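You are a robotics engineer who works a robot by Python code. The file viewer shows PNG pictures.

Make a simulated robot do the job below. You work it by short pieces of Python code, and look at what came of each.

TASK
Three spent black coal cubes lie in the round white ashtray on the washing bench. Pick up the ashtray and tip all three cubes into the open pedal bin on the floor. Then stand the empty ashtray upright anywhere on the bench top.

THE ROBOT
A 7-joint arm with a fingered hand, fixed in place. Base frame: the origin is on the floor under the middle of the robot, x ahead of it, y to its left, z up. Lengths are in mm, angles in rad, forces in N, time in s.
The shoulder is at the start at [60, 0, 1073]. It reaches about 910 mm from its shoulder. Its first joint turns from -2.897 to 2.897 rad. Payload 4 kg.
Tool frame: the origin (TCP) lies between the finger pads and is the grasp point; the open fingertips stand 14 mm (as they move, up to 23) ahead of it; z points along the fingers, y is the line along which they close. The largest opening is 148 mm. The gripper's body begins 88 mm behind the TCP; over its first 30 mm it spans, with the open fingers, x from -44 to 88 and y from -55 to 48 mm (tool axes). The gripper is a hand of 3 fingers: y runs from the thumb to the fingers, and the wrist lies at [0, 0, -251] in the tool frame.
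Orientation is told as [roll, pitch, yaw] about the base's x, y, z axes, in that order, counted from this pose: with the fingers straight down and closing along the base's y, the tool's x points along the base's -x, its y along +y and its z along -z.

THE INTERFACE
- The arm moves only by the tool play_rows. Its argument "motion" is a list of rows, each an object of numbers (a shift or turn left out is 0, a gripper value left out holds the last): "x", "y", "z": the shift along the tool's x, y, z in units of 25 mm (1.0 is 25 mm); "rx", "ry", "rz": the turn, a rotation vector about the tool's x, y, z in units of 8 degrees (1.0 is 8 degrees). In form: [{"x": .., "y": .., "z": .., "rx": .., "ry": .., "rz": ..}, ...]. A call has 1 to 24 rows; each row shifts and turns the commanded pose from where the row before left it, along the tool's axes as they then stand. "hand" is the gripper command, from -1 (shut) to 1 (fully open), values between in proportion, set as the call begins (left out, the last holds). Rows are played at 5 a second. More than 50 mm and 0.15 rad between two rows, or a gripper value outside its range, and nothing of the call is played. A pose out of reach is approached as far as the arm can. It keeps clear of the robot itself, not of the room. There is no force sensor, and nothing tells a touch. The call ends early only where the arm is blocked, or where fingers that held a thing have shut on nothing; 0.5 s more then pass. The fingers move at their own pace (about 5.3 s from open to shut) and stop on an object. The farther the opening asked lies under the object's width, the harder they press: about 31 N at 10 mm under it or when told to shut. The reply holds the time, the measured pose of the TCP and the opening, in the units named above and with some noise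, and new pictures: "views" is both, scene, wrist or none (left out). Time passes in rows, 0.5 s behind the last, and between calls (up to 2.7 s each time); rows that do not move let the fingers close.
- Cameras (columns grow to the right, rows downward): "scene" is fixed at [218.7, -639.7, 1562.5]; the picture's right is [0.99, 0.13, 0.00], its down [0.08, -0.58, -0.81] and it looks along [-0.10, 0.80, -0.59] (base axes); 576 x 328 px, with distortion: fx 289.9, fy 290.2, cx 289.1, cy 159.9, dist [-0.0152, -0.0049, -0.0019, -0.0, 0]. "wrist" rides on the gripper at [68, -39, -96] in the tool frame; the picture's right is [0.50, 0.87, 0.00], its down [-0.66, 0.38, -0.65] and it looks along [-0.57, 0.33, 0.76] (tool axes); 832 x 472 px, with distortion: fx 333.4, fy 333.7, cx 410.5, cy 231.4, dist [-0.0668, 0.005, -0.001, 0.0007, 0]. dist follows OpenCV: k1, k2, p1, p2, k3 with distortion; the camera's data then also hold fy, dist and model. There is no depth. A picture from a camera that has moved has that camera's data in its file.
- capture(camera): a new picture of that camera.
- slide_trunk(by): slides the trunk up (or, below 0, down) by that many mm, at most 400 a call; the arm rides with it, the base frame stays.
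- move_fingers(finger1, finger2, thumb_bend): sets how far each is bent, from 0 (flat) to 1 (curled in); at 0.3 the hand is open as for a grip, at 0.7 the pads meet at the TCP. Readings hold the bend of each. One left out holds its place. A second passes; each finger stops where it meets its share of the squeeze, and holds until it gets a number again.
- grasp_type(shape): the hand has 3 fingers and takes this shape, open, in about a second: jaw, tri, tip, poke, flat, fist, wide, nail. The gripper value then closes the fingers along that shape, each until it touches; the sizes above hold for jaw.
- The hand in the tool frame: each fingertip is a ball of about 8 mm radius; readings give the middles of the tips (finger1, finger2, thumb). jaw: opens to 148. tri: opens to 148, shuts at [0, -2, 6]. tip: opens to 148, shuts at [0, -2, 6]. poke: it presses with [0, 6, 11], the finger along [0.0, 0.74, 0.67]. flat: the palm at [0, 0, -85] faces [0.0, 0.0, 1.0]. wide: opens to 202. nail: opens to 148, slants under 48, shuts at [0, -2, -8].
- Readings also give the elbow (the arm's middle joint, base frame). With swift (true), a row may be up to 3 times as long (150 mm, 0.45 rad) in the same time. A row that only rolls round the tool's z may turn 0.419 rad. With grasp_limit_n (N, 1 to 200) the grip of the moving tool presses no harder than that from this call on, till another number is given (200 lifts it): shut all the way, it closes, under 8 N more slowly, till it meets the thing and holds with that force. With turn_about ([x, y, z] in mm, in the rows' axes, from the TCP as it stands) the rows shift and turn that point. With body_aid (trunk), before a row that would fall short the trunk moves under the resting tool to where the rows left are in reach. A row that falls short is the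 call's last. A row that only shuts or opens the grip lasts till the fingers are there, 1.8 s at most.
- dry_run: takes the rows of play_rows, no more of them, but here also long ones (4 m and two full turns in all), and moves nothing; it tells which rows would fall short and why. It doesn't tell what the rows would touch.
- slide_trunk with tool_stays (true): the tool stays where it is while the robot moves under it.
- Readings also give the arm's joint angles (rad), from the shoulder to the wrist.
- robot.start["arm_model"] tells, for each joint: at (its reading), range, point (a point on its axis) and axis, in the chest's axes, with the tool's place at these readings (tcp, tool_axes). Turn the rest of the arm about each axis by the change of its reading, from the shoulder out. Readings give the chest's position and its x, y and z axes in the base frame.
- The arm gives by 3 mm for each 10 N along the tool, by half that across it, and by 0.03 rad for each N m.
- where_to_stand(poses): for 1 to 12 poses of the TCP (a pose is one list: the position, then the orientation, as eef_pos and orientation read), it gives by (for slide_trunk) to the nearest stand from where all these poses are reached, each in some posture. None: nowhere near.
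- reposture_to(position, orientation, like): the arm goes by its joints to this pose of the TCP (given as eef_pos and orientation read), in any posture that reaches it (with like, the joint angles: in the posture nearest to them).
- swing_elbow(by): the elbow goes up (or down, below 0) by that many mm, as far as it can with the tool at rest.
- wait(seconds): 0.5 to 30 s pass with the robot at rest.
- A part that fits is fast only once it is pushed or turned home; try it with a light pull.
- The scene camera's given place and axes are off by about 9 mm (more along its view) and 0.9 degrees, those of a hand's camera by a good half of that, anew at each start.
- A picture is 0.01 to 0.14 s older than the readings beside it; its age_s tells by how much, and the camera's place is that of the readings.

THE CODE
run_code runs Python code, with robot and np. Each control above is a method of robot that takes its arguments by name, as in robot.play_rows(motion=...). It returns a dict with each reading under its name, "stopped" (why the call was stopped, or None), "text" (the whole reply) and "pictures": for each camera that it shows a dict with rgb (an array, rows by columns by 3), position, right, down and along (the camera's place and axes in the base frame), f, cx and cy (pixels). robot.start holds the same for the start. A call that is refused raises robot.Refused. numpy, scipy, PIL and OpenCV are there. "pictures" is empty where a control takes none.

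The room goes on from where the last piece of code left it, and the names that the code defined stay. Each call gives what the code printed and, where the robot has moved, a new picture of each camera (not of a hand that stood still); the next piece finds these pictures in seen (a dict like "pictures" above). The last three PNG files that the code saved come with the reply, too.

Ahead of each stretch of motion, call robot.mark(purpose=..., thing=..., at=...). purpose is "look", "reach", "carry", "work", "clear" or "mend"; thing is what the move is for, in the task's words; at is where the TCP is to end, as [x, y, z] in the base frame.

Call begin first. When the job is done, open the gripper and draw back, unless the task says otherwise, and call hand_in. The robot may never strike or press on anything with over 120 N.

Request:
begin()

```text
The code runs in /workdir/runs/start0.
time_s: 0.0
eef_pos: [451.8, 199.8, 1092.1]
orientation: [0.002, 0.0, 0.0]
gripper_width: 148.0
shape: jaw
bend: [0.3, 0.3, 0.3]
fingertips: [[70.5, 41.0, 5.7], [-70.5, 41.0, 6.3], [0.3, -81.7, 6.1]]
joint angles: [-0.429, 0.244, 0.049, 1.587, -0.012, 1.311, -1.091]
elbow: [164.0, 48.3, 1389.2]
trunk travel left (down, up): [-508.0, 82.0]
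chest position: [-0.2, -0.7, 1073.0]
chest axes: [[1.0, 0.0004, 0.0], [-0.0004, 1.0, -0.0001], [0.0, 0.0001, 1.0]]
at 0 s; pictures: scene, wrist
```

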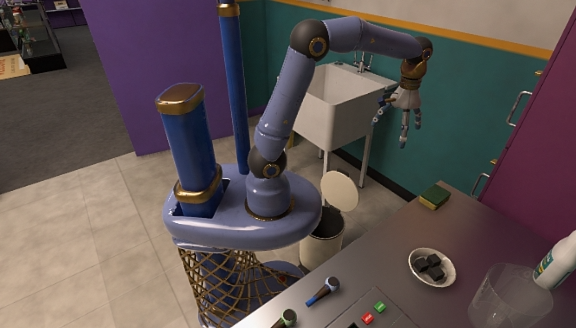

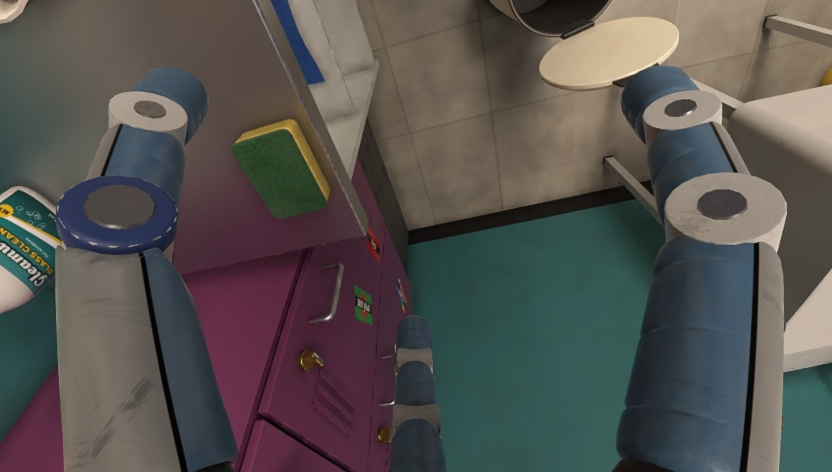

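```python
import numpy as np, cv2
from PIL import Image
s=robot.start
for k,v in s.items():
    if k not in('pictures',): print(k,v)
for c,p in s['pictures'].items():
    print(c,{k:v for k,v in p.items() if k!='rgb'})
im=s['pictures']['scene']['rgb']
Image.fromarray(im).resize((576*3,328*3),Image.LANCZOS).save('scene3.png')
Image.fromarray(im[150:328,280:576]).resize((296*5,178*5),Image.LANCZOS).save('scene_crop.png')
```

```text
stopped None
text time_s: 0.0
eef_pos: [451.8, 199.8, 1092.1]
orientation: [0.002, 0.0, 0.0]
gripper_width: 148.0
shape: jaw
bend: [0.3, 0.3, 0.3]
fingertips: [[70.5, 41.0, 5.7], [-70.5, 41.0, 6.3], [0.3, -81.7, 6.1]]
joint angles: [-0.429, 0.244, 0.049, 1.587, -0.012, 1.311, -1.091]
elbow: [164.0, 48.3, 1389.2]
trunk travel left (down, up): [-508.0, 82.0]
chest position: [-0.2, -0.7, 1073.0]
chest axes: [[1.0, 0.0004, 0.0], [-0.0004, 1.0, -0.0001], [0.0, 0.0001, 1.0]]
time_s 0.0
eef_pos [451.8, 199.8, 1092.1]
orientation [0.002, 0.0, 0.0]
gripper_width 148.0
shape jaw
bend [0.3, 0.3, 0.3]
fingertips [[70.5, 41.0, 5.7], [-70.5, 41.0, 6.3], [0.3, -81.7, 6.1]]
joint angles [-0.429, 0.244, 0.049, 1.587, -0.012, 1.311, -1.091]
elbow [164.0, 48.3, 1389.2]
trunk travel left (down, up) [-508.0, 82.0]
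chest position [-0.2, -0.7, 1073.0]
chest axes [[1.0, 0.0004, 0.0], [-0.0004, 1.0, -0.0001], [0.0, 0.0001, 1.0]]
arm_model {'at': [-0.429, 0.24504, 0.04939, 1.58685, -0.01239, 1.31004, -1.09083], 'range': [[-2.86234, 2.86234], [-1.46608, 2.05949], [-2.56563, 2.56563], [0.03491, 2.56563], [-2.86234, 2.86234], [-2.00713, 2.00713], [-3.00197, 3.00197]], 'point': [[60.0, -0.1, -161.7], [60.0, -0.1, 0.2], [82.2, 10.1, 98.2], [165.6, 50.2, 317.9], [262.8, 100.3, 326.5], [451.3, 198.4, 269.8], [451.3, 198.5, 199.8]], 'axis': [[0.0, 0.0001, -1.0], [-0.416, 0.9094, 0.0001], [0.2205, 0.1008, 0.9702], [-0.4591, 0.8883, 0.0121], [0.8569, 0.4464, -0.2577], [-0.4619, 0.8869, 0.0001], [0.0001, 0.0001, -1.0]], 'slides': [False, False, False, False, False, False, False], 'tcp': [451.3, 198.5, 19.2], 'tool_axes': [[-1.0, -0.0003, -0.0001], [-0.0003, 1.0, 0.0001], [0.0001, 0.0001, -1.0]]}
scene {'position': array([ 218.7, -639.7, 1562.5]), 'right': array([0.9917, 0.1284, 0.    ]), 'down': array([ 0.0752, -0.5806, -0.8107]), 'along': array([-0.1041,  0.804 , -0.5855]), 'f': 289.9, 'cx': 289.1, 'cy': 159.9, 'fy': 290.2, 'dist': array([-0.0152, -0.0049, -0.0019, -0.    ,  0.    ]), 'model': 'radial', 'age_s': 0.062}
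wrist {'position': array([ 383.2,  159.9, 1188.8]), 'right': array([-5.001e-01,  8.660e-01, -5.000e-04]), 'down': array([0.6544, 0.3782, 0.6548]), 'along': array([ 0.5671,  0.3271, -0.7559]), 'f': 333.4, 'cx': 410.5, 'cy': 231.4, 'fy': 333.7, 'dist': array([-0.0668,  0.005 , -0.001 ,  0.0007,  0.    ]), 'model': 'radial', 'age_s': 0.029}
at 0 s; pictures: scene3.png, scene_crop.png
```

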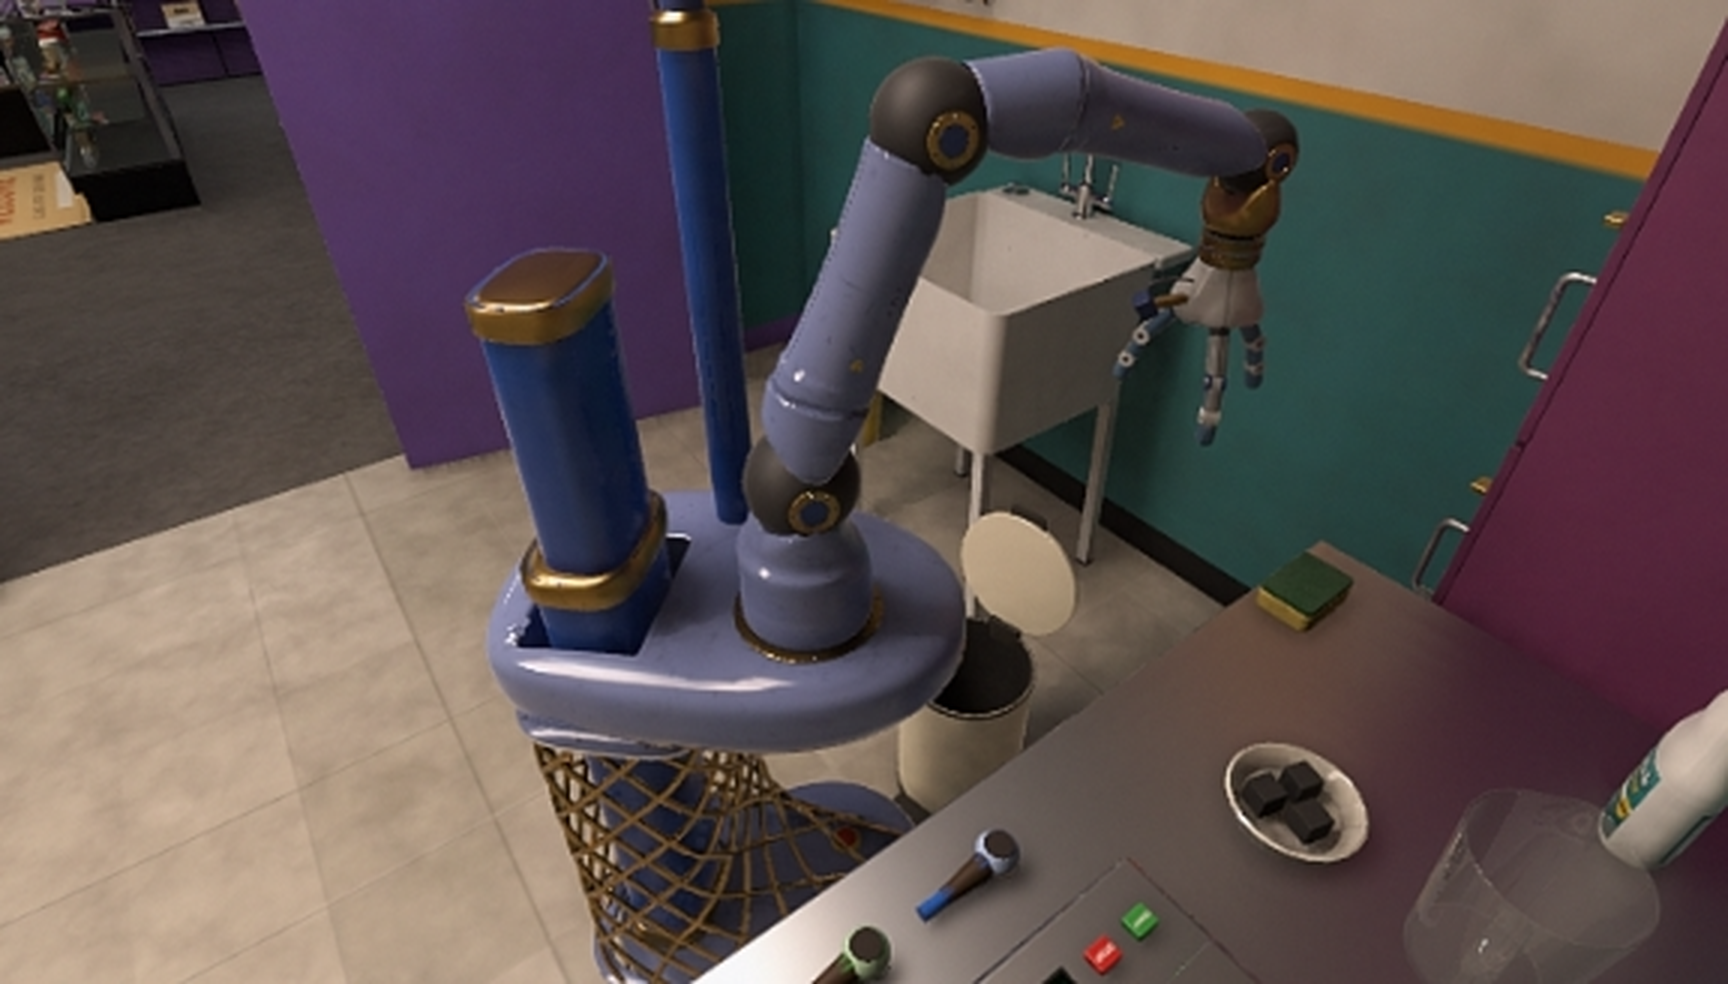

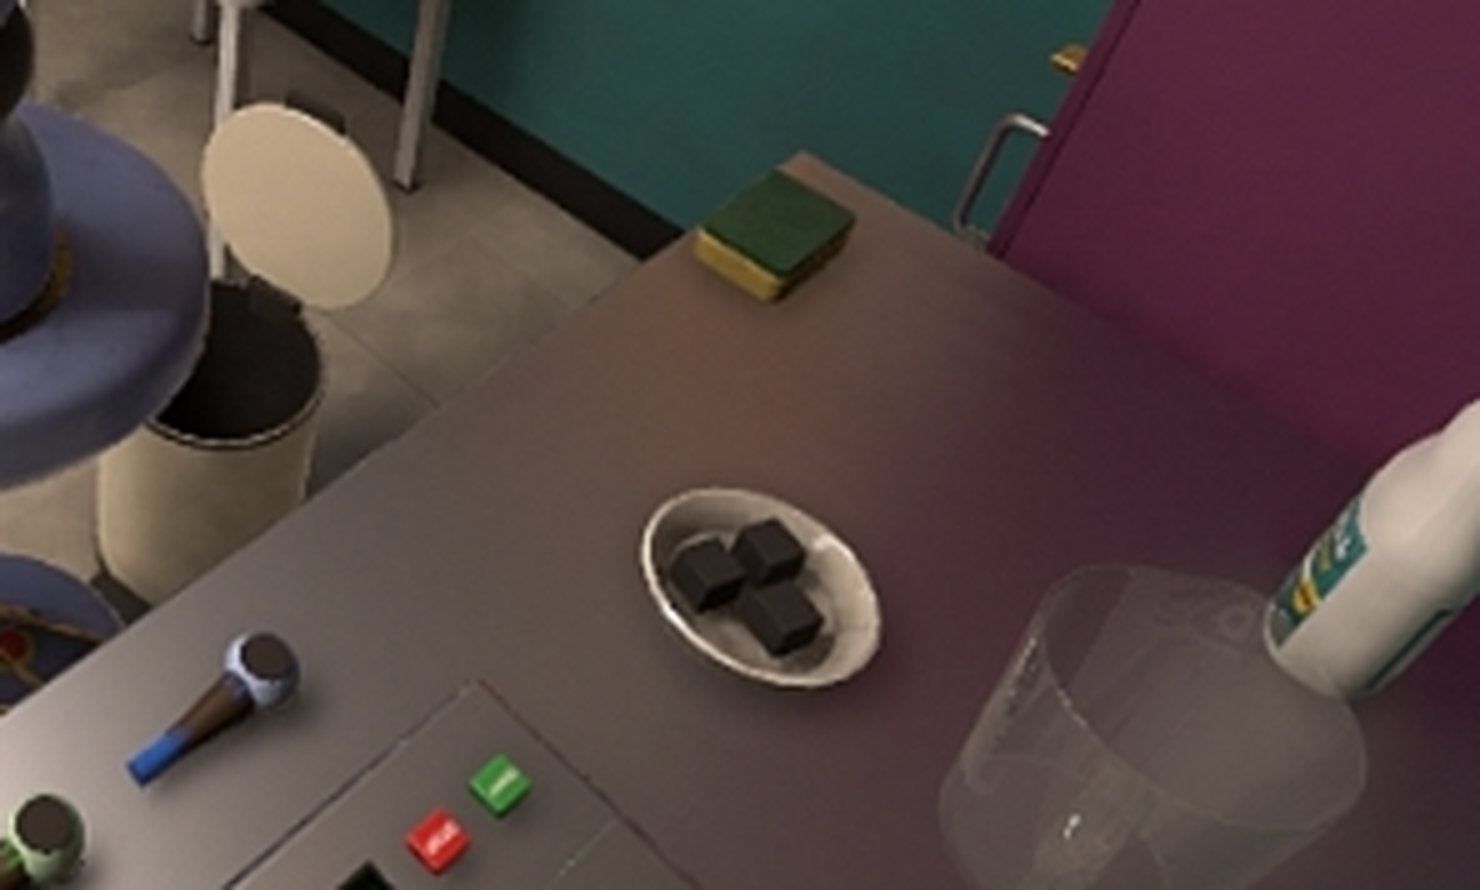

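```python
def K(p): return np.array([[p['f'],0,p['cx']],[0,p.get('fy',p['f']),p['cy']],[0,0,1.]])
def Rm(p): return np.array([p['right'],p['down'],p['along']],float).T
def ray(p,u,v):
    x=cv2.undistortPoints(np.array([[[u,v]]],float),K(p),np.array(p['dist'],float))[0,0]
    d=Rm(p)@np.array([x[0],x[1],1]); return np.array(p['position'],float),d/np.linalg.norm(d)
def onz(p,u,v,z):
    o,d=ray(p,u,v); return o+d*(z-o[2])/d[2]
def proj(p,X):
    X=np.atleast_2d(np.array(X,float)); c=(X-np.array(p['position']))@Rm(p)
    return cv2.projectPoints(c,np.zeros(3),np.zeros(3),K(p),np.array(p['dist'],float))[0][:,0]
def tri(*obs):
    A=np.zeros((3,3));b=np.zeros(3);rs=[]
    for p,u,v in obs:
        o,d=ray(p,u,v);M=np.eye(3)-np.outer(d,d);A+=M;b+=M@o;rs.append((o,M))
    X=np.linalg.solve(A,b); return X,[np.linalg.norm(M@(X-o)) for o,M in rs]
def crop(p,x0,y0,x1,y1,k,name,gain=1):
    a=np.clip(p['rgb'][y0:y1,x0:x1].astype(float)*gain,0,255).astype(np.uint8)
    Image.fromarray(a).resize(((x1-x0)*k,(y1-y0)*k),Image.BICUBIC).save(name)
np.set_printoptions(precision=3,suppress=True)
S0=s['pictures']['scene'];W0=s['pictures']['wrist']
print('corner',tri((S0,440.5,180),(W0,366,235)))
print('lid centre',tri((S0,339.5,191),(W0,609,53)))
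print('sponge top',tri((S0,435.5,195),(W0,280,173)))
print('hinge',tri((S0,334.5,209),(W0,578,31)))
crop(W0,0,0,420,260,4,'w1.png');crop(W0,420,0,832,260,4,'w2.png');crop(S0,290,160,380,280,10,'s1.png',1.5)
```

```text
corner (array([668.627, 255.165, 865.38 ]), [np.float64(6.556305971135924), np.float64(6.556305971135889)])
lid centre (array([328.204, 539.596, 529.868]), [np.float64(9.333095887325582), np.float64(9.333095887325646)])
sponge top (array([608.859, 132.207, 896.448]), [np.float64(6.278154897873981), np.float64(6.278154897874197)])
hinge (array([317.639, 523.308, 406.081]), [np.float64(4.119387646189874), np.float64(4.119387646189919)])
at 0 s; pictures: w1.png, w2.png, s1.png
```

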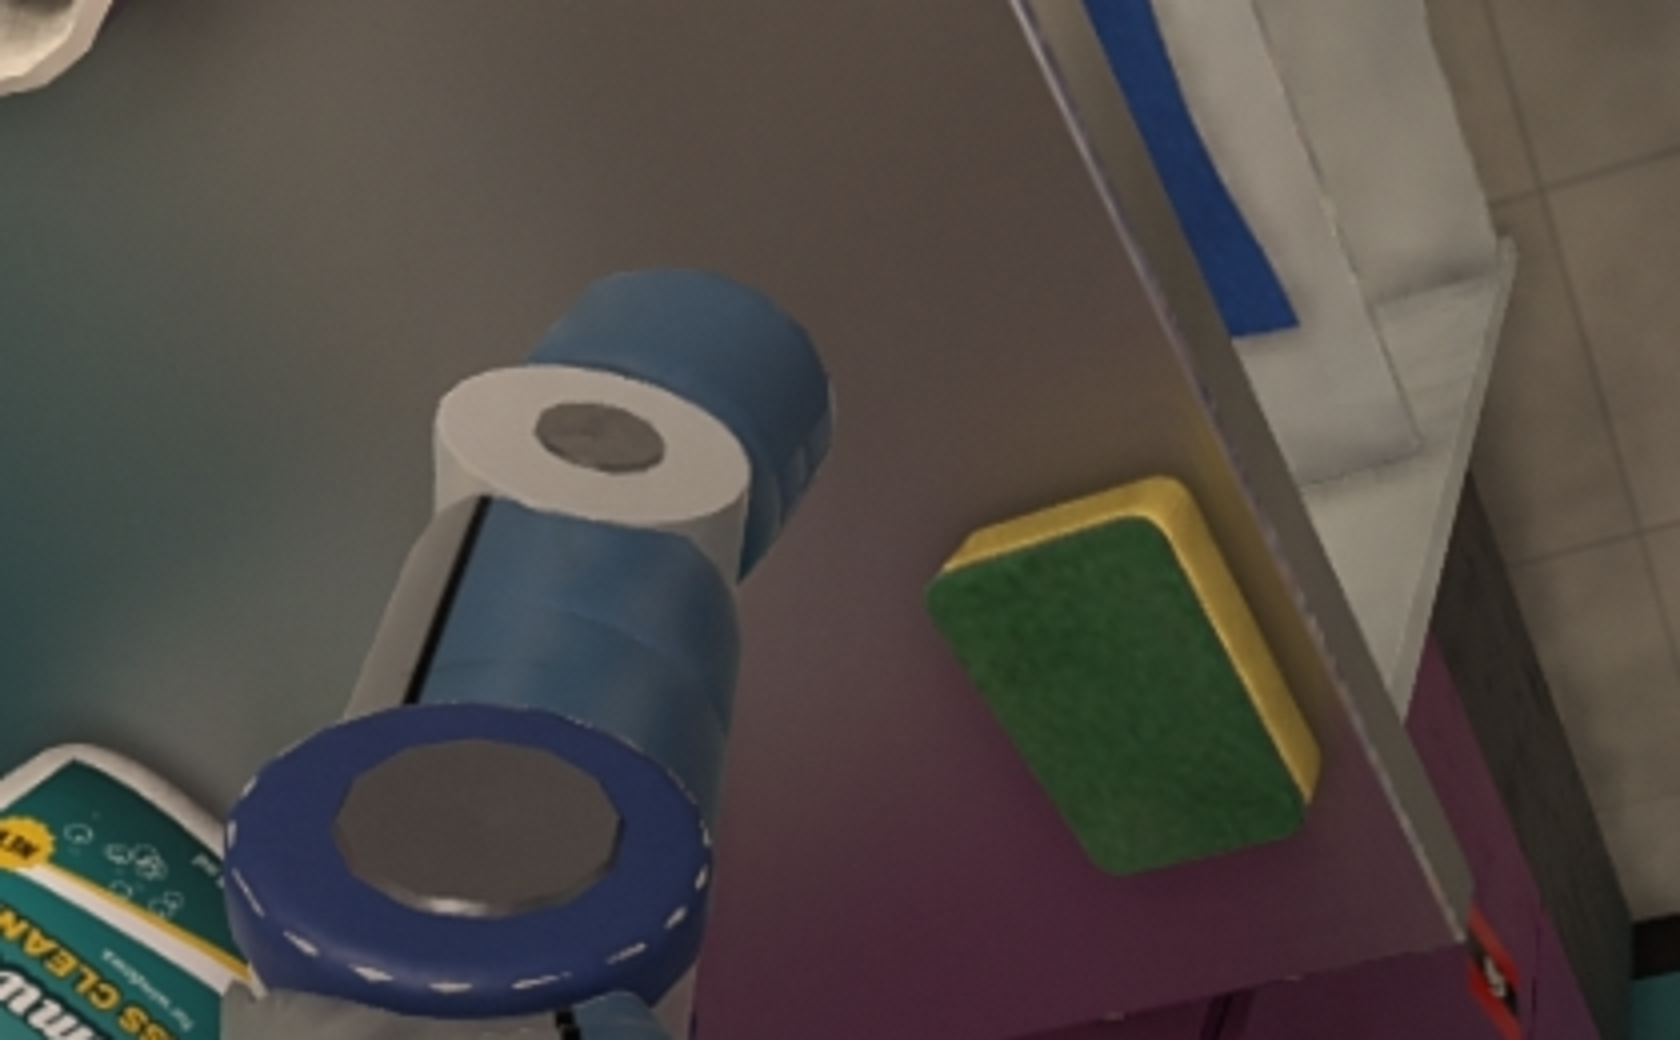

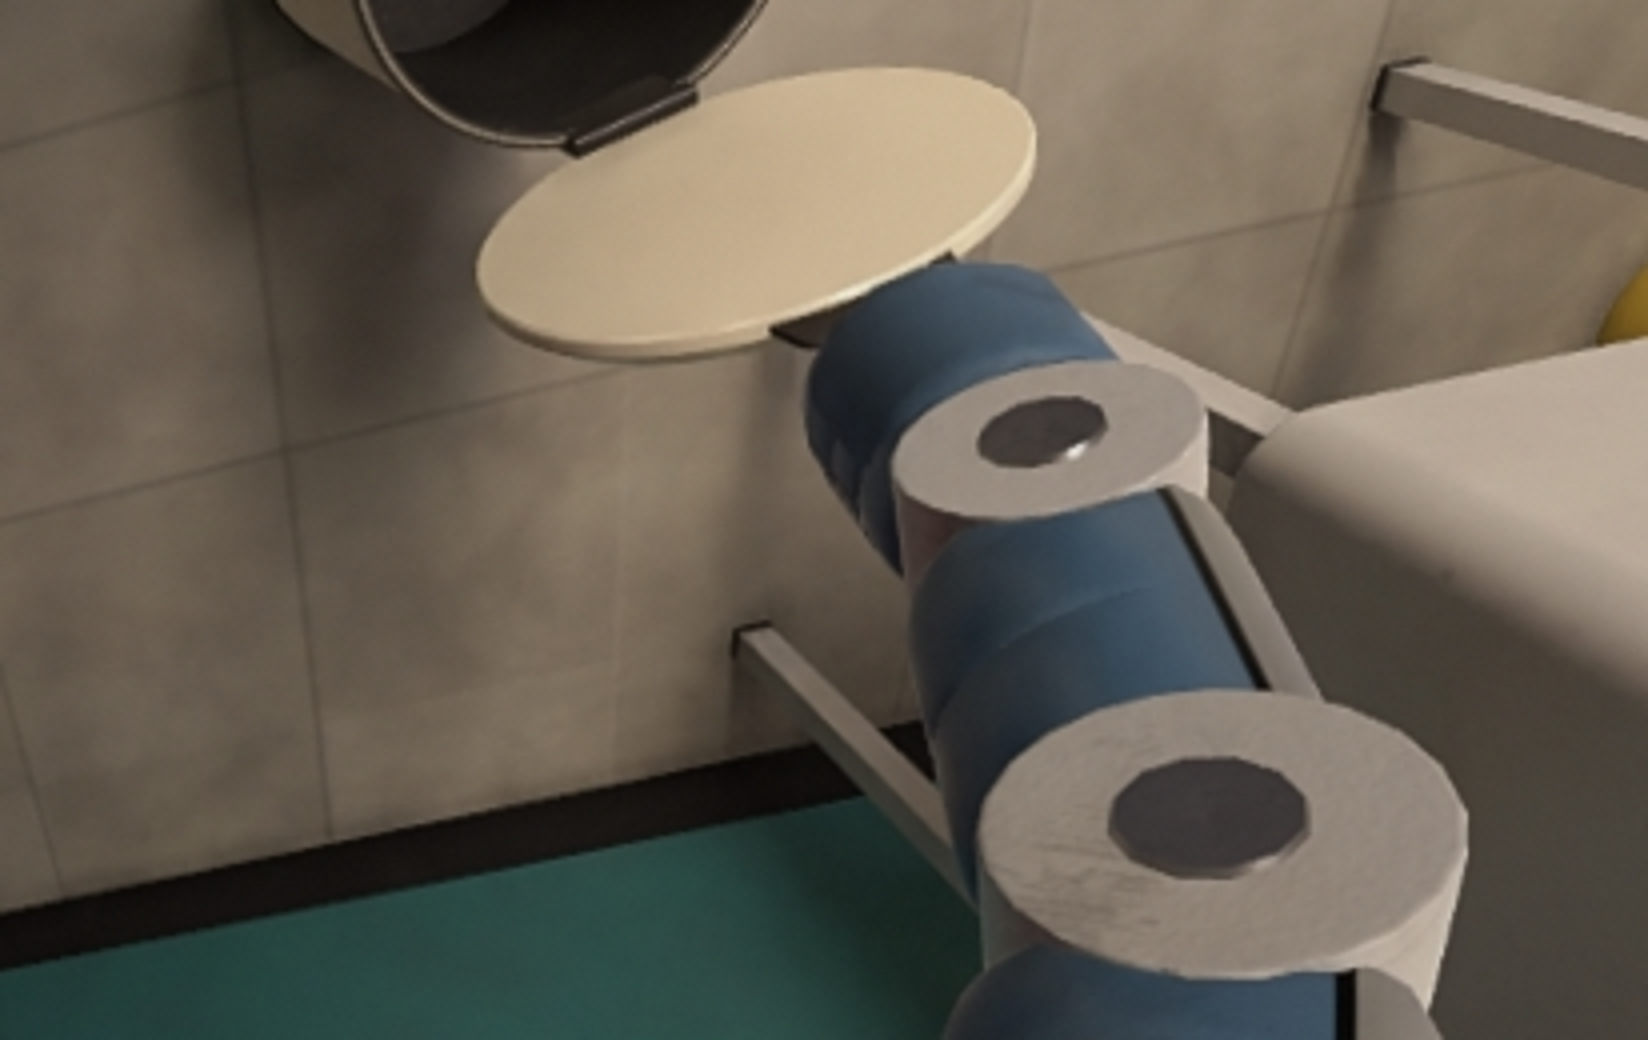

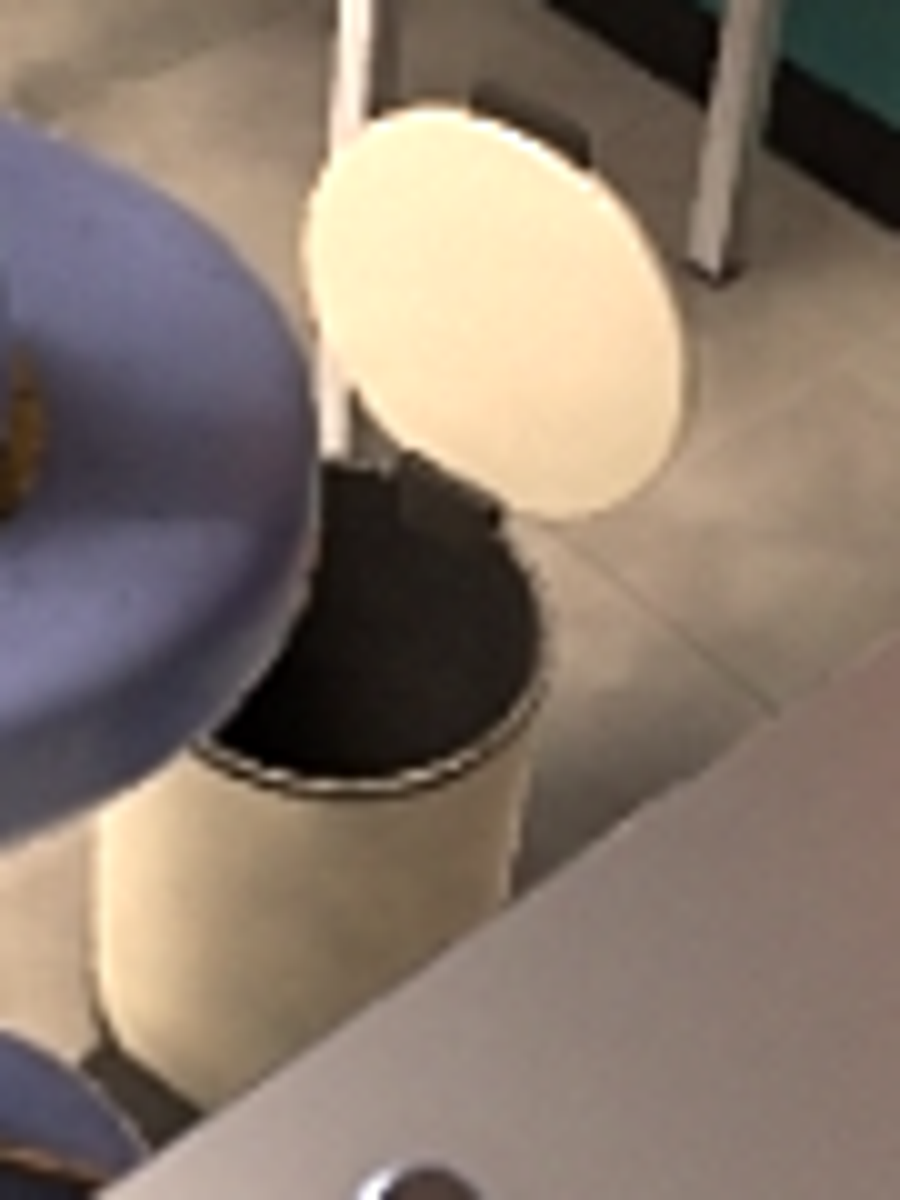

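```python
from scipy.optimize import least_squares
def circ(P):
    P=np.array(P)[:,:2];A=np.c_[2*P,np.ones(len(P))];x=np.linalg.lstsq(A,(P**2).sum(1),rcond=None)[0]
    r=np.sqrt(x[2]+x[0]**2+x[1]**2);return x[:2],r,np.std(np.linalg.norm(P-x[:2],axis=1))
def uncrop(pts,x0,y0,k): return [((u+.5)/k-.5+x0,(v+.5)/k-.5+y0) for u,v in pts]
binS=uncrop([(200,745),(260,775),(340,788),(420,778),(490,740),(535,690),(543,620),(520,555),(340,463)],290,160,10)
binW=uncrop([(362,5),(385,65),(430,112),(490,138),(550,143),(720,55),(762,5)],420,0,4)
for z in(360,380,400,420,440):
    print(z,circ([onz(S0,*q,z) for q in binS]),circ([onz(W0,*q,z) for q in binW]))
ashS=uncrop([(641,550),(660,507),(715,487),(780,502),(840,545),(878,600),(872,655),(815,688),(740,675),(680,630),(650,585)],280,150,5)
ashW=uncrop([(0,96),(45,88),(85,52),(112,2)],0,0,4)
for z in(870,880,890,900,910):
    c=circ([onz(S0,*q,z) for q in ashS]);print(z,c,[np.linalg.norm(onz(W0,*q,z)[:2]-c[0]) for q in ashW])
for n,q in dict(corner=(440.5,180),edge=(232,327),edge2=(340,251),side=(550,240),jug=(505,315),bottle=(544,280),panel=(375.5,286),pipe=(332,284)).items(): print(n,onz(S0,*q,865))
for q in [(253,0),(366,235),(180,275)]: print(onz(W0,*q,865))
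print('sink leg',tri((S0,361.5,187.5),(W0,606,159)))
```

```text
360 (array([259.447, 467.132]), np.float64(118.48136191935066), np.float64(0.9836677289156677)) (array([244.417, 442.785]), np.float64(119.73255283520515), np.float64(0.6927204784041519))
380 (array([258.77 , 448.723]), np.float64(116.5107779373822), np.float64(0.9673073508873788)) (array([247.766, 435.959]), np.float64(116.84325378030165), np.float64(0.6760042506434509))
400 (array([258.092, 430.314]), np.float64(114.54019395542066), np.float64(0.9509469728591003)) (array([251.115, 429.132]), np.float64(113.95395472539963), np.float64(0.6592880228827313))
420 (array([257.414, 411.905]), np.float64(112.56960997346033), np.float64(0.9345865948308044)) (array([254.464, 422.306]), np.float64(111.06465567049527), np.float64(0.6425717951220077))
440 (array([256.736, 393.496]), np.float64(110.59902599150087), np.float64(0.9182262168025276)) (array([257.813, 415.48 ]), np.float64(108.17535661558972), np.float64(0.6258555673613108))
870 (array([ 542.739, -128.55 ]), np.float64(61.31568498802358), np.float64(1.0050109885565621)) [np.float64(55.397277000871604), np.float64(45.588087629993794), np.float64(31.829855117229492), np.float64(19.616589788029483)]
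880 (array([ 538.06 , -135.931]), np.float64(60.430259934041985), np.float64(0.990498194498031)) [np.float64(49.79082580325557), np.float64(43.646800823296125), np.float64(35.2698192356428), np.float64(29.92527466633048)]
890 (array([ 533.381, -143.312]), np.float64(59.544834880065366), np.float64(0.9759854004394997)) [np.float64(49.78848210177336), np.float64(47.920228113347505), np.float64(44.89221508468051), np.float64(43.93077206109384)]
900 (array([ 528.701, -150.693]), np.float64(58.65940982608332), np.float64(0.9614726063809876)) [np.float64(55.3909572637724), np.float64(57.02796554972556), np.float64(57.68181824168747), np.float64(59.05914497347179)]
910 (array([ 524.022, -158.075]), np.float64(57.77398477210507), np.float64(0.9469598123224513)) [np.float64(65.16841201046684), np.float64(69.08375350996171), np.float64(71.96946359595005), np.float64(74.6306349778486)]
corner [676.538 262.265 865.   ]
edge [  48.84  -348.789  865.   ]
edge2 [ 296.901 -105.925  865.   ]
side [926.566   8.404 865.   ]
jug [ 686.566 -243.592  865.   ]
bottle [ 832.934 -135.113  865.   ]
panel [ 386.516 -203.377  865.   ]
pipe [ 275.247 -211.653  865.   ]
[472.393  60.467 865.   ]
[660.418 253.064 865.   ]
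[876.203  42.076 865.   ]
sink leg (array([ 535.923, 1055.755,  126.684]), [np.float64(10.820203360372457), np.float64(10.820203360372462)])
at 0 s; pictures: none, as the robot has not moved
```

```python
from scipy.spatial.transform import Rotation as Ro
AM=s['arm_model'];q0=np.array(AM['at']);PT=np.array(AM['point']);AX=np.array(AM['axis']);AX/=np.linalg.norm(AX,axis=1)[:,None];RG=np.array(AM['range'])
R0=np.diag([-1.,1,-1])
def fk(q,zc=1073.):
    R=np.eye(3);t=np.zeros(3);P=[]
    for i in range(7):
        P.append(R@PT[i]+t)
        Ri=Ro.from_rotvec(AX[i]*(q[i]-q0[i])).as_matrix()
        t=t+R@(PT[i]-Ri@PT[i]);R=R@Ri
    o=np.array([0,0,zc])
    return R@np.array(AM['tcp'])+t+o,R@np.array(AM['tool_axes']).T,np.array(P)+o
def o2R(o): return Ro.from_euler('xyz',o).as_matrix()@R0
def R2o(R): return Ro.from_matrix(R@R0.T).as_euler('xyz')
def ik(p,R,zc,qs,w=0.5):
    def f(q):
        a,b,_=fk(q,zc);return np.r_[a-p,300*Ro.from_matrix(b@R.T).as_rotvec(),w*(q-qs)]
    r=least_squares(f,np.clip(qs,RG[:,0]+.021,RG[:,1]-.021),bounds=(RG[:,0]+.02,RG[:,1]-.02))
    return r.x,np.linalg.norm(r.fun[:6])
# jug, platform, pole
jt=uncrop([(1040,640),(1055,595),(1100,568),(1180,570),(1260,605),(1350,710),(1365,770),(1330,820),(1250,830),(1150,785),(1075,710)],280,150,5)
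for z in(950,1000,1030,1060): print('jug top',z,circ([onz(S0,*q,z) for q in jt]))
jb=uncrop([(940,800),(945,840),(975,885),(955,765)],280,150,5)
print('jug base',[onz(S0,*q,865) for q in jb])
for q in[(962,600),(940,680),(860,740),(760,750),(600,735),(490,650),(900,525),(700,493)]: print('platform',onz(S0,q[0]/3,q[1]/3,880))
print('pole',onz(S0,735/3,520/3,905),'armbase',onz(S0,810/3,660/3,911))
print('robot foot',onz(S0,850/3,783/3,60),onz(S0,910/3,820/3,60))
print('sink corner',tri((S0,985/3,448/3),(W0,730,115)), onz(W0,767,22,0),onz(W0,606,159,0),onz(S0,361.5,187.5,0))
print('shelf',[onz(W0,378,60,z) for z in (150,300,450,600)])
crop(S0,400,220,576,328,8,'s2.png',1.4)
```

```text
jug top 950 (array([ 691.942, -221.024]), np.float64(65.35672885657823), np.float64(2.0844018841020366))
jug top 1000 (array([ 653.31 , -255.201]), np.float64(60.021485684613786), np.float64(1.9142466282568718))
jug top 1030 (array([ 630.131, -275.708]), np.float64(56.82033978143064), np.float64(1.812153474749748))
jug top 1060 (array([ 606.952, -296.214]), np.float64(53.619193878251856), np.float64(1.7100603212426164))
jug base [array([ 601.549, -239.734,  865.   ]), array([ 597.152, -259.509,  865.   ]), array([ 603.735, -279.545,  865.   ]), array([ 615.139, -220.644,  865.   ])]
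platform [232.785  81.9   880.   ]
platform [215.422 -38.12  880.   ]
platform [ 144.663 -121.815  880.   ]
platform [  53.082 -145.252  880.   ]
platform [-102.457 -148.635  880.   ]
platform [-258.912  -59.272  880.   ]
platform [150.321 206.88  880.   ]
platform [-116.682  239.598  880.   ]
pole [-46.751 159.676 905.   ] armbase [ 85.644 -56.203 911.   ]
robot foot [ 49.977 394.822  60.   ] [176.013 328.225  60.   ]
sink corner (array([269.242, 773.472, 624.694]), [np.float64(6.250729788328308), np.float64(6.250729788328348)]) [ -95.301 1233.73     0.   ] [ 542.713 1166.936    0.   ] [ 574.91  1200.744    0.   ]
shelf [array([643.247, 200.93 , 150.   ]), array([605.697, 195.005, 300.   ]), array([568.147, 189.081, 450.   ]), array([530.597, 183.156, 600.   ])]
at 0 s; pictures: s2.png
```

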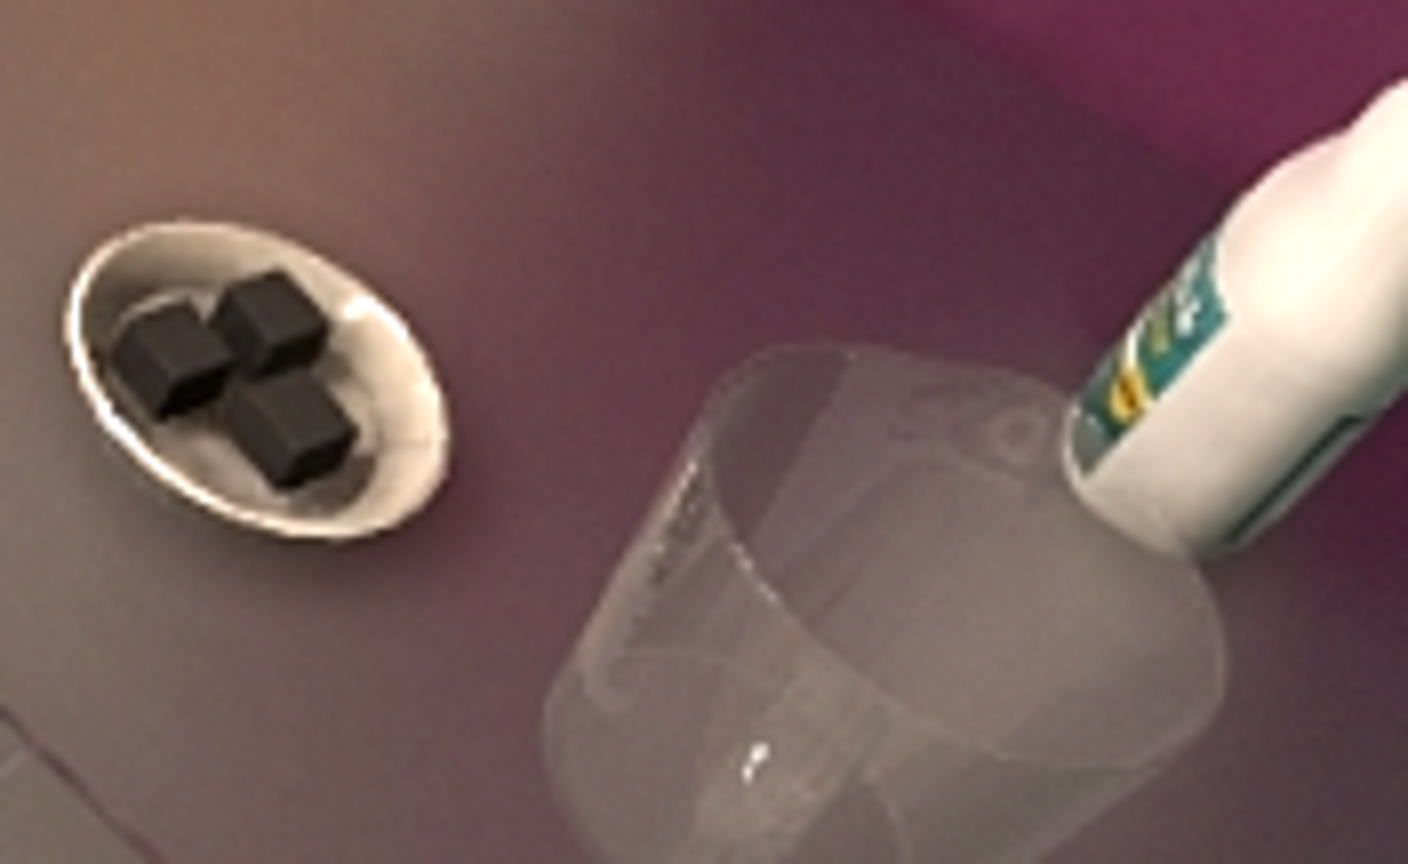

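```python
BIN=np.array([254,429,400.])
def pourR(al,tau,gap=90):
    # al: base direction toward which the wrist leans, gap: base angle of pouring gap at yaw 0
    a=np.radians(al);Ru=o2R([0,0,np.radians(al-gap)])
    return Ro.from_rotvec(np.array([-np.sin(a),np.cos(a),0])*np.radians(tau)).as_matrix()@Ru
LIP=np.array([0,59,-10.])
def margin(q): return np.minimum(q-RG[:,0],RG[:,1]-q)
qg,e=ik(np.array([529,-151,885.]),o2R([0,0,0]),1073,q0);print('grasp',qg,e)
for al in(110,130,150,170,190,210):
  for zc in(600,700,800):
    q=q0.copy();q[0]=-1.15;out=[]
    for tau in range(0,131,10):
        R=pourR(al,tau);lip=BIN+[0,0,110+max(0,(60-tau))*1.0]-15*np.array([np.cos(np.radians(al)),np.sin(np.radians(al)),0])
        q,e=ik(lip-R@LIP,R,zc,q)
        if tau in(0,100,120,130): out.append(f'{tau}: {np.round(q,2)} e{e:.0f} el{np.round(fk(q,zc)[2][3])}')
    print(al,zc);[print('    ',o) for o in out]
```

```text
grasp [ 0.308  0.628 -0.004  1.672  0.003  0.841 -1.884] 0.0017507598841336226
110 600
     0: [-1.07  0.24 -0.05  1.79  0.01  1.12 -0.91] e0 el[117.  99. 919.]
     100: [-1.92  1.75 -1.65  1.03  0.    1.99 -1.65] e53 el[-19. 324. 545.]
     120: [-1.85  2.04 -1.97  0.96 -0.03  1.99 -1.95] e50 el[  8. 304. 461.]
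     130: [-1.85  2.04 -1.84  0.92 -0.24  1.99 -1.93] e43 el[ 11. 303. 457.]
110 700
     0: [-1.08  0.37 -0.06  1.93  0.03  0.84 -0.92] e0 el[ 136.  137. 1000.]
     100: [-1.91  1.75 -1.36  0.99  0.    1.99 -1.35] e66 el[-16. 323. 633.]
     120: [-1.93  2.04 -1.63  0.97 -0.07  1.99 -1.68] e83 el[-12. 295. 550.]
     130: [-1.93  2.04 -1.51  0.96 -0.29  1.99 -1.68] e85 el[-12. 293. 546.]
110 800
     0: [-1.08  0.58 -0.06  1.99  0.07  0.58 -0.95] e0 el[ 164.  188. 1062.]
     100: [-1.84  1.79 -1.11  0.87  0.    1.99 -1.09] e82 el[  6. 322. 712.]
     120: [-1.94  2.04 -1.37  0.9  -0.07  1.99 -1.42] e118 el[-13. 290. 642.]
     130: [-1.95  2.04 -1.25  0.92 -0.29  1.99 -1.45] e130 el[-16. 287. 638.]
130 600
     0: [-1.01  0.3  -0.01  1.7   0.    1.15 -1.28] e0 el[132. 113. 911.]
     100: [-1.87  1.36 -0.86  1.01 -0.61  1.99 -1.16] e0 el[-11. 328. 647.]
     120: [-1.93  1.71 -1.25  0.93 -0.52  1.99 -1.41] e0 el[-25. 323. 544.]
     130: [-1.93  1.82 -1.34  0.92 -0.56  1.99 -1.48] e0 el[-21. 315. 508.]
130 700
     0: [-0.99  0.43  0.01  1.84 -0.    0.87 -1.27] e0 el[155. 145. 991.]
     100: [-1.86  1.65 -1.03  0.83 -0.32  1.99 -1.16] e0 el[ -5. 329. 655.]
     120: [-1.93  2.04 -1.63  0.81 -0.07  1.99 -1.5 ] e19 el[-11. 295. 550.]
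     130: [-1.94  2.04 -1.46  0.84 -0.31  1.99 -1.46] e28 el[-14. 291. 545.]
130 800
     0: [-0.97  0.62  0.03  1.9  -0.03  0.62 -1.25] e0 el[ 186.  187. 1052.]
     100: [-1.85  1.91 -1.25  0.68 -0.    1.99 -1.14] e18 el[  7. 311. 678.]
     120: [-1.93  2.04 -1.29  0.75 -0.19  1.99 -1.24] e56 el[-10. 289. 639.]
     130: [-1.94  2.04 -1.16  0.81 -0.41  1.99 -1.23] e74 el[-16. 286. 635.]
150 600
     0: [-0.95  0.37  0.05  1.59 -0.02  1.18 -1.61] e0 el[150. 128. 900.]
     100: [-1.76  1.04 -0.28  1.41 -1.11  1.9  -0.76] e0 el[ 11. 304. 741.]
     120: [-1.88  1.28 -0.5   1.33 -1.14  1.99 -0.8 ] e0 el[-23. 321. 666.]
     130: [-1.94  1.42 -0.65  1.3  -1.11  1.99 -0.85] e0 el[-41. 322. 621.]
150 700
     0: [-0.92  0.49  0.09  1.74 -0.05  0.91 -1.59] e0 el[173. 154. 979.]
     100: [-1.83  1.3  -0.4   1.28 -0.93  1.8  -0.7 ] e0 el[-10. 326. 758.]
     120: [-1.86  1.55 -0.53  1.11 -1.    1.99 -0.78] e0 el[-19. 328. 674.]
     130: [-1.93  1.74 -0.77  1.02 -0.9   1.99 -0.9 ] e0 el[-33. 315. 617.]
150 800
     0: [-0.9   0.68  0.12  1.79 -0.12  0.68 -1.54] e0 el[ 206.  190. 1040.]
     100: [-1.86  1.61 -0.52  1.03 -0.74  1.76 -0.72] e0 el[-17. 327. 757.]
     120: [-1.89  2.01 -0.99  0.64 -0.54  1.99 -0.99] e0 el[ -3. 292. 641.]
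     130: [-1.93  2.04 -0.98  0.74 -0.63  1.99 -0.99] e21 el[-14. 283. 630.]
170 600
     0: [-0.91  0.45  0.13  1.48 -0.06  1.22 -1.92] e0 el[167. 144. 888.]
     100: [-1.81  0.88 -0.22  1.76 -1.34  1.71 -0.54] e0 el[ -0. 276. 787.]
     120: [-1.87  1.11 -0.32  1.68 -1.39  1.91 -0.47] e0 el[-22. 307. 718.]
     130: [-1.9   1.24 -0.39  1.63 -1.39  1.99 -0.45] e0 el[-32. 316. 678.]
170 700
     0: [-0.88  0.56  0.17  1.63 -0.11  0.96 -1.88] e0 el[190. 165. 966.]
     100: [-1.95  1.18 -0.41  1.65 -1.14  1.54 -0.46] e0 el[-48. 306. 798.]
     120: [-1.98  1.44 -0.48  1.49 -1.16  1.77 -0.45] e0 el[-60. 316. 713.]
     130: [-1.98  1.57 -0.53  1.39 -1.17  1.88 -0.46] e0 el[-57. 316. 670.]
170 800
     0: [-0.85  0.74  0.2   1.68 -0.2   0.74 -1.82] e0 el[ 221.  196. 1025.]
     100: [-2.09  1.54 -0.62  1.44 -0.84  1.38 -0.52] e0 el[-90. 303. 781.]
     120: [-2.07  1.81 -0.68  1.17 -0.85  1.68 -0.56] e0 el[-73. 292. 692.]
     130: [-2.03  1.95 -0.74  1.01 -0.89  1.84 -0.61] e0 el[-51. 282. 650.]
190 600
     0: [-0.89  0.52  0.21  1.37 -0.11  1.26 -2.21] e0 el[180. 159. 874.]
     100: [-1.77  0.75 -0.12  2.08 -1.66  1.64 -0.31] e0 el[ 15. 252. 821.]
     120: [-1.83  1.01 -0.22  1.98 -1.66  1.9  -0.16] e0 el[-10. 296. 749.]
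     130: [-1.87  1.15 -0.31  1.91 -1.62  1.99 -0.11] e0 el[-25. 310. 706.]
190 700
     0: [-0.85  0.63  0.25  1.52 -0.17  1.01 -2.16] e0 el[202. 177. 952.]
     100: [-2.    1.09 -0.38  1.96 -1.48  1.42 -0.14] e0 el[-59. 291. 825.]
     120: [-2.04  1.37 -0.44  1.79 -1.4   1.67 -0.08] e0 el[-78. 307. 735.]
     130: [-2.03  1.51 -0.48  1.68 -1.36  1.8  -0.08] e0 el[-76. 310. 689.]
190 800
     0: [-0.84  0.8   0.28  1.58 -0.27  0.8  -2.09] e0 el[ 230.  204. 1010.]
     100: [-2.51  1.79 -0.95  1.76 -0.64  0.81 -0.47] e0 el[-183.  216.  706.]
     120: [-2.48  2.03 -0.96  1.51 -0.6   1.19 -0.44] e0 el[-152.  203.  631.]
     130: [-2.32  2.04 -0.86  1.35 -0.79  1.48 -0.33] e0 el[-118.  230.  627.]
210 600
     0: [-0.88  0.58  0.29  1.28 -0.16  1.3  -2.49] e0 el[188. 172. 862.]
     100: [-1.57  0.67  0.02  2.35 -2.09  1.69 -0.12] e0 el[ 58. 236. 843.]
     120: [-1.74  0.96 -0.17  2.23 -1.98  1.99  0.12] e0 el[ 17. 294. 762.]
     130: [-1.89  1.14 -0.36  2.14 -1.82  1.99  0.24] e0 el[-29. 308. 709.]
210 700
     0: [-0.85  0.68  0.33  1.44 -0.24  1.06 -2.44] e0 el[209. 188. 939.]
     100: [-1.78  1.01 -0.19  2.22 -1.97  1.63  0.14] e0 el[  2. 299. 848.]
     120: [-1.82  1.3  -0.24  2.03 -1.82  1.93  0.26] e0 el[-15. 325. 757.]
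     130: [-1.88  1.45 -0.33  1.9  -1.7   1.99  0.3 ] e0 el[-33. 325. 708.]
210 800
     0: [-0.84  0.85  0.34  1.5  -0.34  0.85 -2.36] e0 el[235. 212. 997.]
     100: [-1.73  1.32 -0.13  2.01 -1.94  1.7   0.22] e0 el[ 11. 331. 849.]
     120: [-1.77  1.58 -0.18  1.75 -1.79  1.97  0.26] e0 el[ -1. 331. 760.]
     130: [-1.87  1.74 -0.31  1.58 -1.63  1.99  0.26] e0 el[-25. 315. 710.]
at 0 s; pictures: none, as the robot has not moved
```

```python
cmd=[np.array([451.5,199.5,1092.2]),o2R([0,0,0])]
def mkrows(poses,start=None):
    p,R=start or cmd;rows=[]
    for P,Q in poses:
        d=R.T@(np.array(P)-p)/25;r=Ro.from_matrix(R.T@Q).as_rotvec()/np.radians(8)
        rows.append(dict(zip(['x','y','z','rx','ry','rz'],[float(round(v,5)) for v in np.r_[d,r]])));p,R=np.array(P),Q
    return rows
def play(poses,**kw):
    global last
    last=robot.play_rows(motion=mkrows(poses),**kw)
    cmd[0],cmd[1]=np.array(poses[-1][0],float),poses[-1][1]
    print(last['text']);print('cmd',cmd[0],R2o(cmd[1]),'stopped',last['stopped']);return last
def ease(n,a=0.3):
    t=(np.arange(n)+.5)/n;v=np.minimum(1,np.minimum(t,1-t)/a);return np.cumsum(v)/v.sum()
def slerp(A,B,t): return A@Ro.from_rotvec(t*Ro.from_matrix(A.T@B).as_rotvec()).as_matrix()
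def bez(pts,R,n,start=None,a=0.3):
    p,Ra=start or cmd
    C=[np.array(p,float)]+[np.array(x,float) for x in pts];T=np.linspace(0,1,400)[:,None]
    L=[c[None]*np.ones_like(T) for c in C]
    while len(L)>1: L=[(1-T)*x+T*y for x,y in zip(L,L[1:])]
    B=L[0];S=np.r_[0,np.cumsum(np.linalg.norm(np.diff(B,axis=0),axis=1))]+1e-9*T[:,0];S/=S[-1]
    return [(np.array([np.interp(e,S,B[:,k]) for k in range(3)]),slerp(Ra,R,e)) for e in ease(n,a)]
goal=[529,-151,980]
ps=bez([[515,-120,1090],goal],o2R([0,0,-0.05]),13)
print(max(np.linalg.norm([r['x'],r['y'],r['z']]) for r in mkrows(ps))*25)
print(robot.dry_run(motion=mkrows(ps))['text'])
robot.mark(purpose='reach',thing='ashtray',at=goal)
r=play(ps)
```

```text
43.46245557518581
every row is in reach
fingertips at the last pose, as now bent (base frame): [[460.0, -107.0, 974.0], [602.0, -114.0, 974.0], [525.0, -234.0, 974.0]]
time_s: 3.1
eef_pos: [529.3, -151.9, 980.1]
orientation: [0.004, 0.002, -0.052]
gripper_width: 148.0
shape: jaw
bend: [0.3, 0.3, 0.3]
fingertips: [[70.5, 41.0, 5.7], [-70.5, 41.0, 6.3], [0.3, -81.7, 6.1]]
joint angles: [0.192, 0.497, -0.169, 1.573, 0.094, 1.08, -1.906]
elbow: [247.2, -44.2, 1350.8]
joints allow a turn about the tool's z of: [5.585, -1.222]
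trunk travel left (down, up): [-508.0, 82.0]
chest position: [-0.2, -0.8, 1073.0]
chest axes: [[1.0, 0.0, 0.0], [0.0, 1.0, 0.0], [0.0, 0.0, 1.0]]
cmd [ 529. -151.  980.] [ 0.    0.   -0.05] stopped None
at 3 s; pictures: scene, wrist
```

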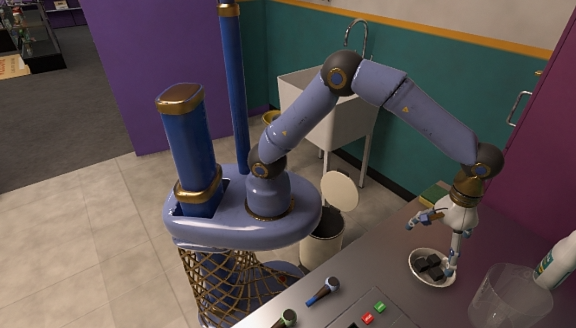

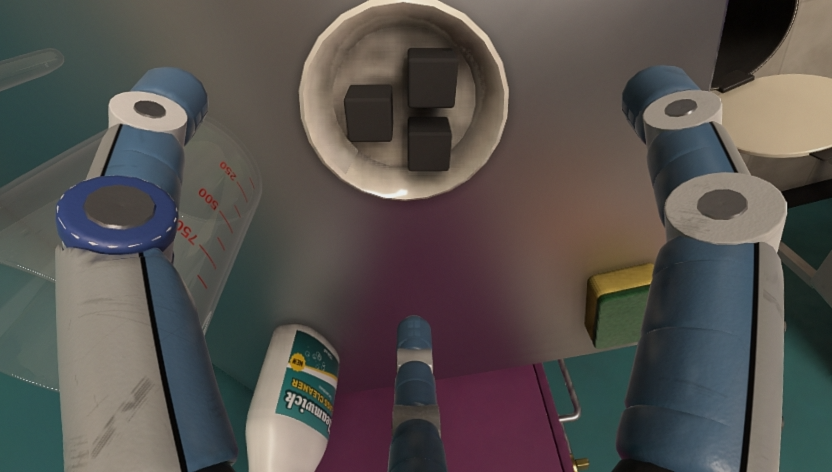

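```python
W1=seen['wrist'];S1=seen['scene'];print({k:v for k,v in W1.items() if k!='rgb'})
crop(W1,280,0,530,220,6,'w1.png',1.2);crop(W1,0,0,360,420,3,'w2.png',1.6);crop(S1,390,170,576,328,7,'s1.png',1.4)
from scipy.ndimage import map_coordinates,gaussian_filter
def edges(p,c,r0,r1,angs,sig=.7):
    g=gaussian_filter(p['rgb'].astype(float).mean(2),sig);out=[]
    for a in angs:
        rr=np.arange(r0,r1,.1);u=c[0]+rr*np.cos(a);v=c[1]+rr*np.sin(a)
        if v.min()<0: continue
        I=map_coordinates(g,[v,u],order=3);k=np.argmin(np.gradient(I));out.append((u[k],v[k]))
    return out
eW=edges(W1,(404,97),94,112,np.linspace(0,2*np.pi,90))
for z in(880,890,895,900,905,910): print(z,circ([onz(W1,*q,z) for q in eW]),circ([onz(S0,*q,z) for q in ashS]),np.round([np.linalg.norm(onz(W0,*q,z)[:2]-circ([onz(W1,*q,z) for q in eW])[0]) for q in ashW],1))
```

```text
{'position': array([ 459.4, -186.7, 1075.9]), 'right': array([-0.456,  0.89 ,  0.003]), 'down': array([0.673, 0.343, 0.655]), 'along': array([ 0.582,  0.301, -0.756]), 'f': 333.4, 'cx': 410.5, 'cy': 231.4, 'fy': 333.7, 'dist': array([-0.067,  0.005, -0.001,  0.001,  0.   ]), 'model': 'radial', 'age_s': 0.039}
880 (array([ 529.859, -154.451]), np.float64(61.873444562338705), np.float64(0.4096926704017668)) (array([ 538.06 , -135.931]), np.float64(60.430259934041985), np.float64(0.990498194498031)) [60.  57.5 53.  50. ]
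890 (array([ 526.262, -156.097]), np.float64(58.71502472761176), np.float64(0.38877931305612873)) (array([ 533.381, -143.312]), np.float64(59.544834880065366), np.float64(0.9759854004394997)) [61.1 61.  59.3 58.5]
895 (array([ 524.464, -156.92 ]), np.float64(57.135814810251134), np.float64(0.37832263438330516)) (array([ 531.041, -147.003]), np.float64(59.10212235307487), np.float64(0.9687290034102253)) [62.5 63.5 62.9 62.9]
900 (array([ 522.666, -157.743]), np.float64(55.5566048928852), np.float64(0.3678659557104878)) (array([ 528.701, -150.693]), np.float64(58.65940982608332), np.float64(0.9614726063809876)) [64.4 66.3 66.8 67.5]
905 (array([ 520.867, -158.566]), np.float64(53.977394975522884), np.float64(0.357409277037666)) (array([ 526.362, -154.384]), np.float64(58.21669729909507), np.float64(0.954216209351716)) [66.8 69.5 70.9 72.2]
910 (array([ 519.069, -159.389]), np.float64(52.39818505815915), np.float64(0.3469525983648446)) (array([ 524.022, -158.075]), np.float64(57.77398477210507), np.float64(0.9469598123224513)) [69.5 73.  75.1 77. ]
at 3 s; pictures: w1.png, w2.png, s1.png
```

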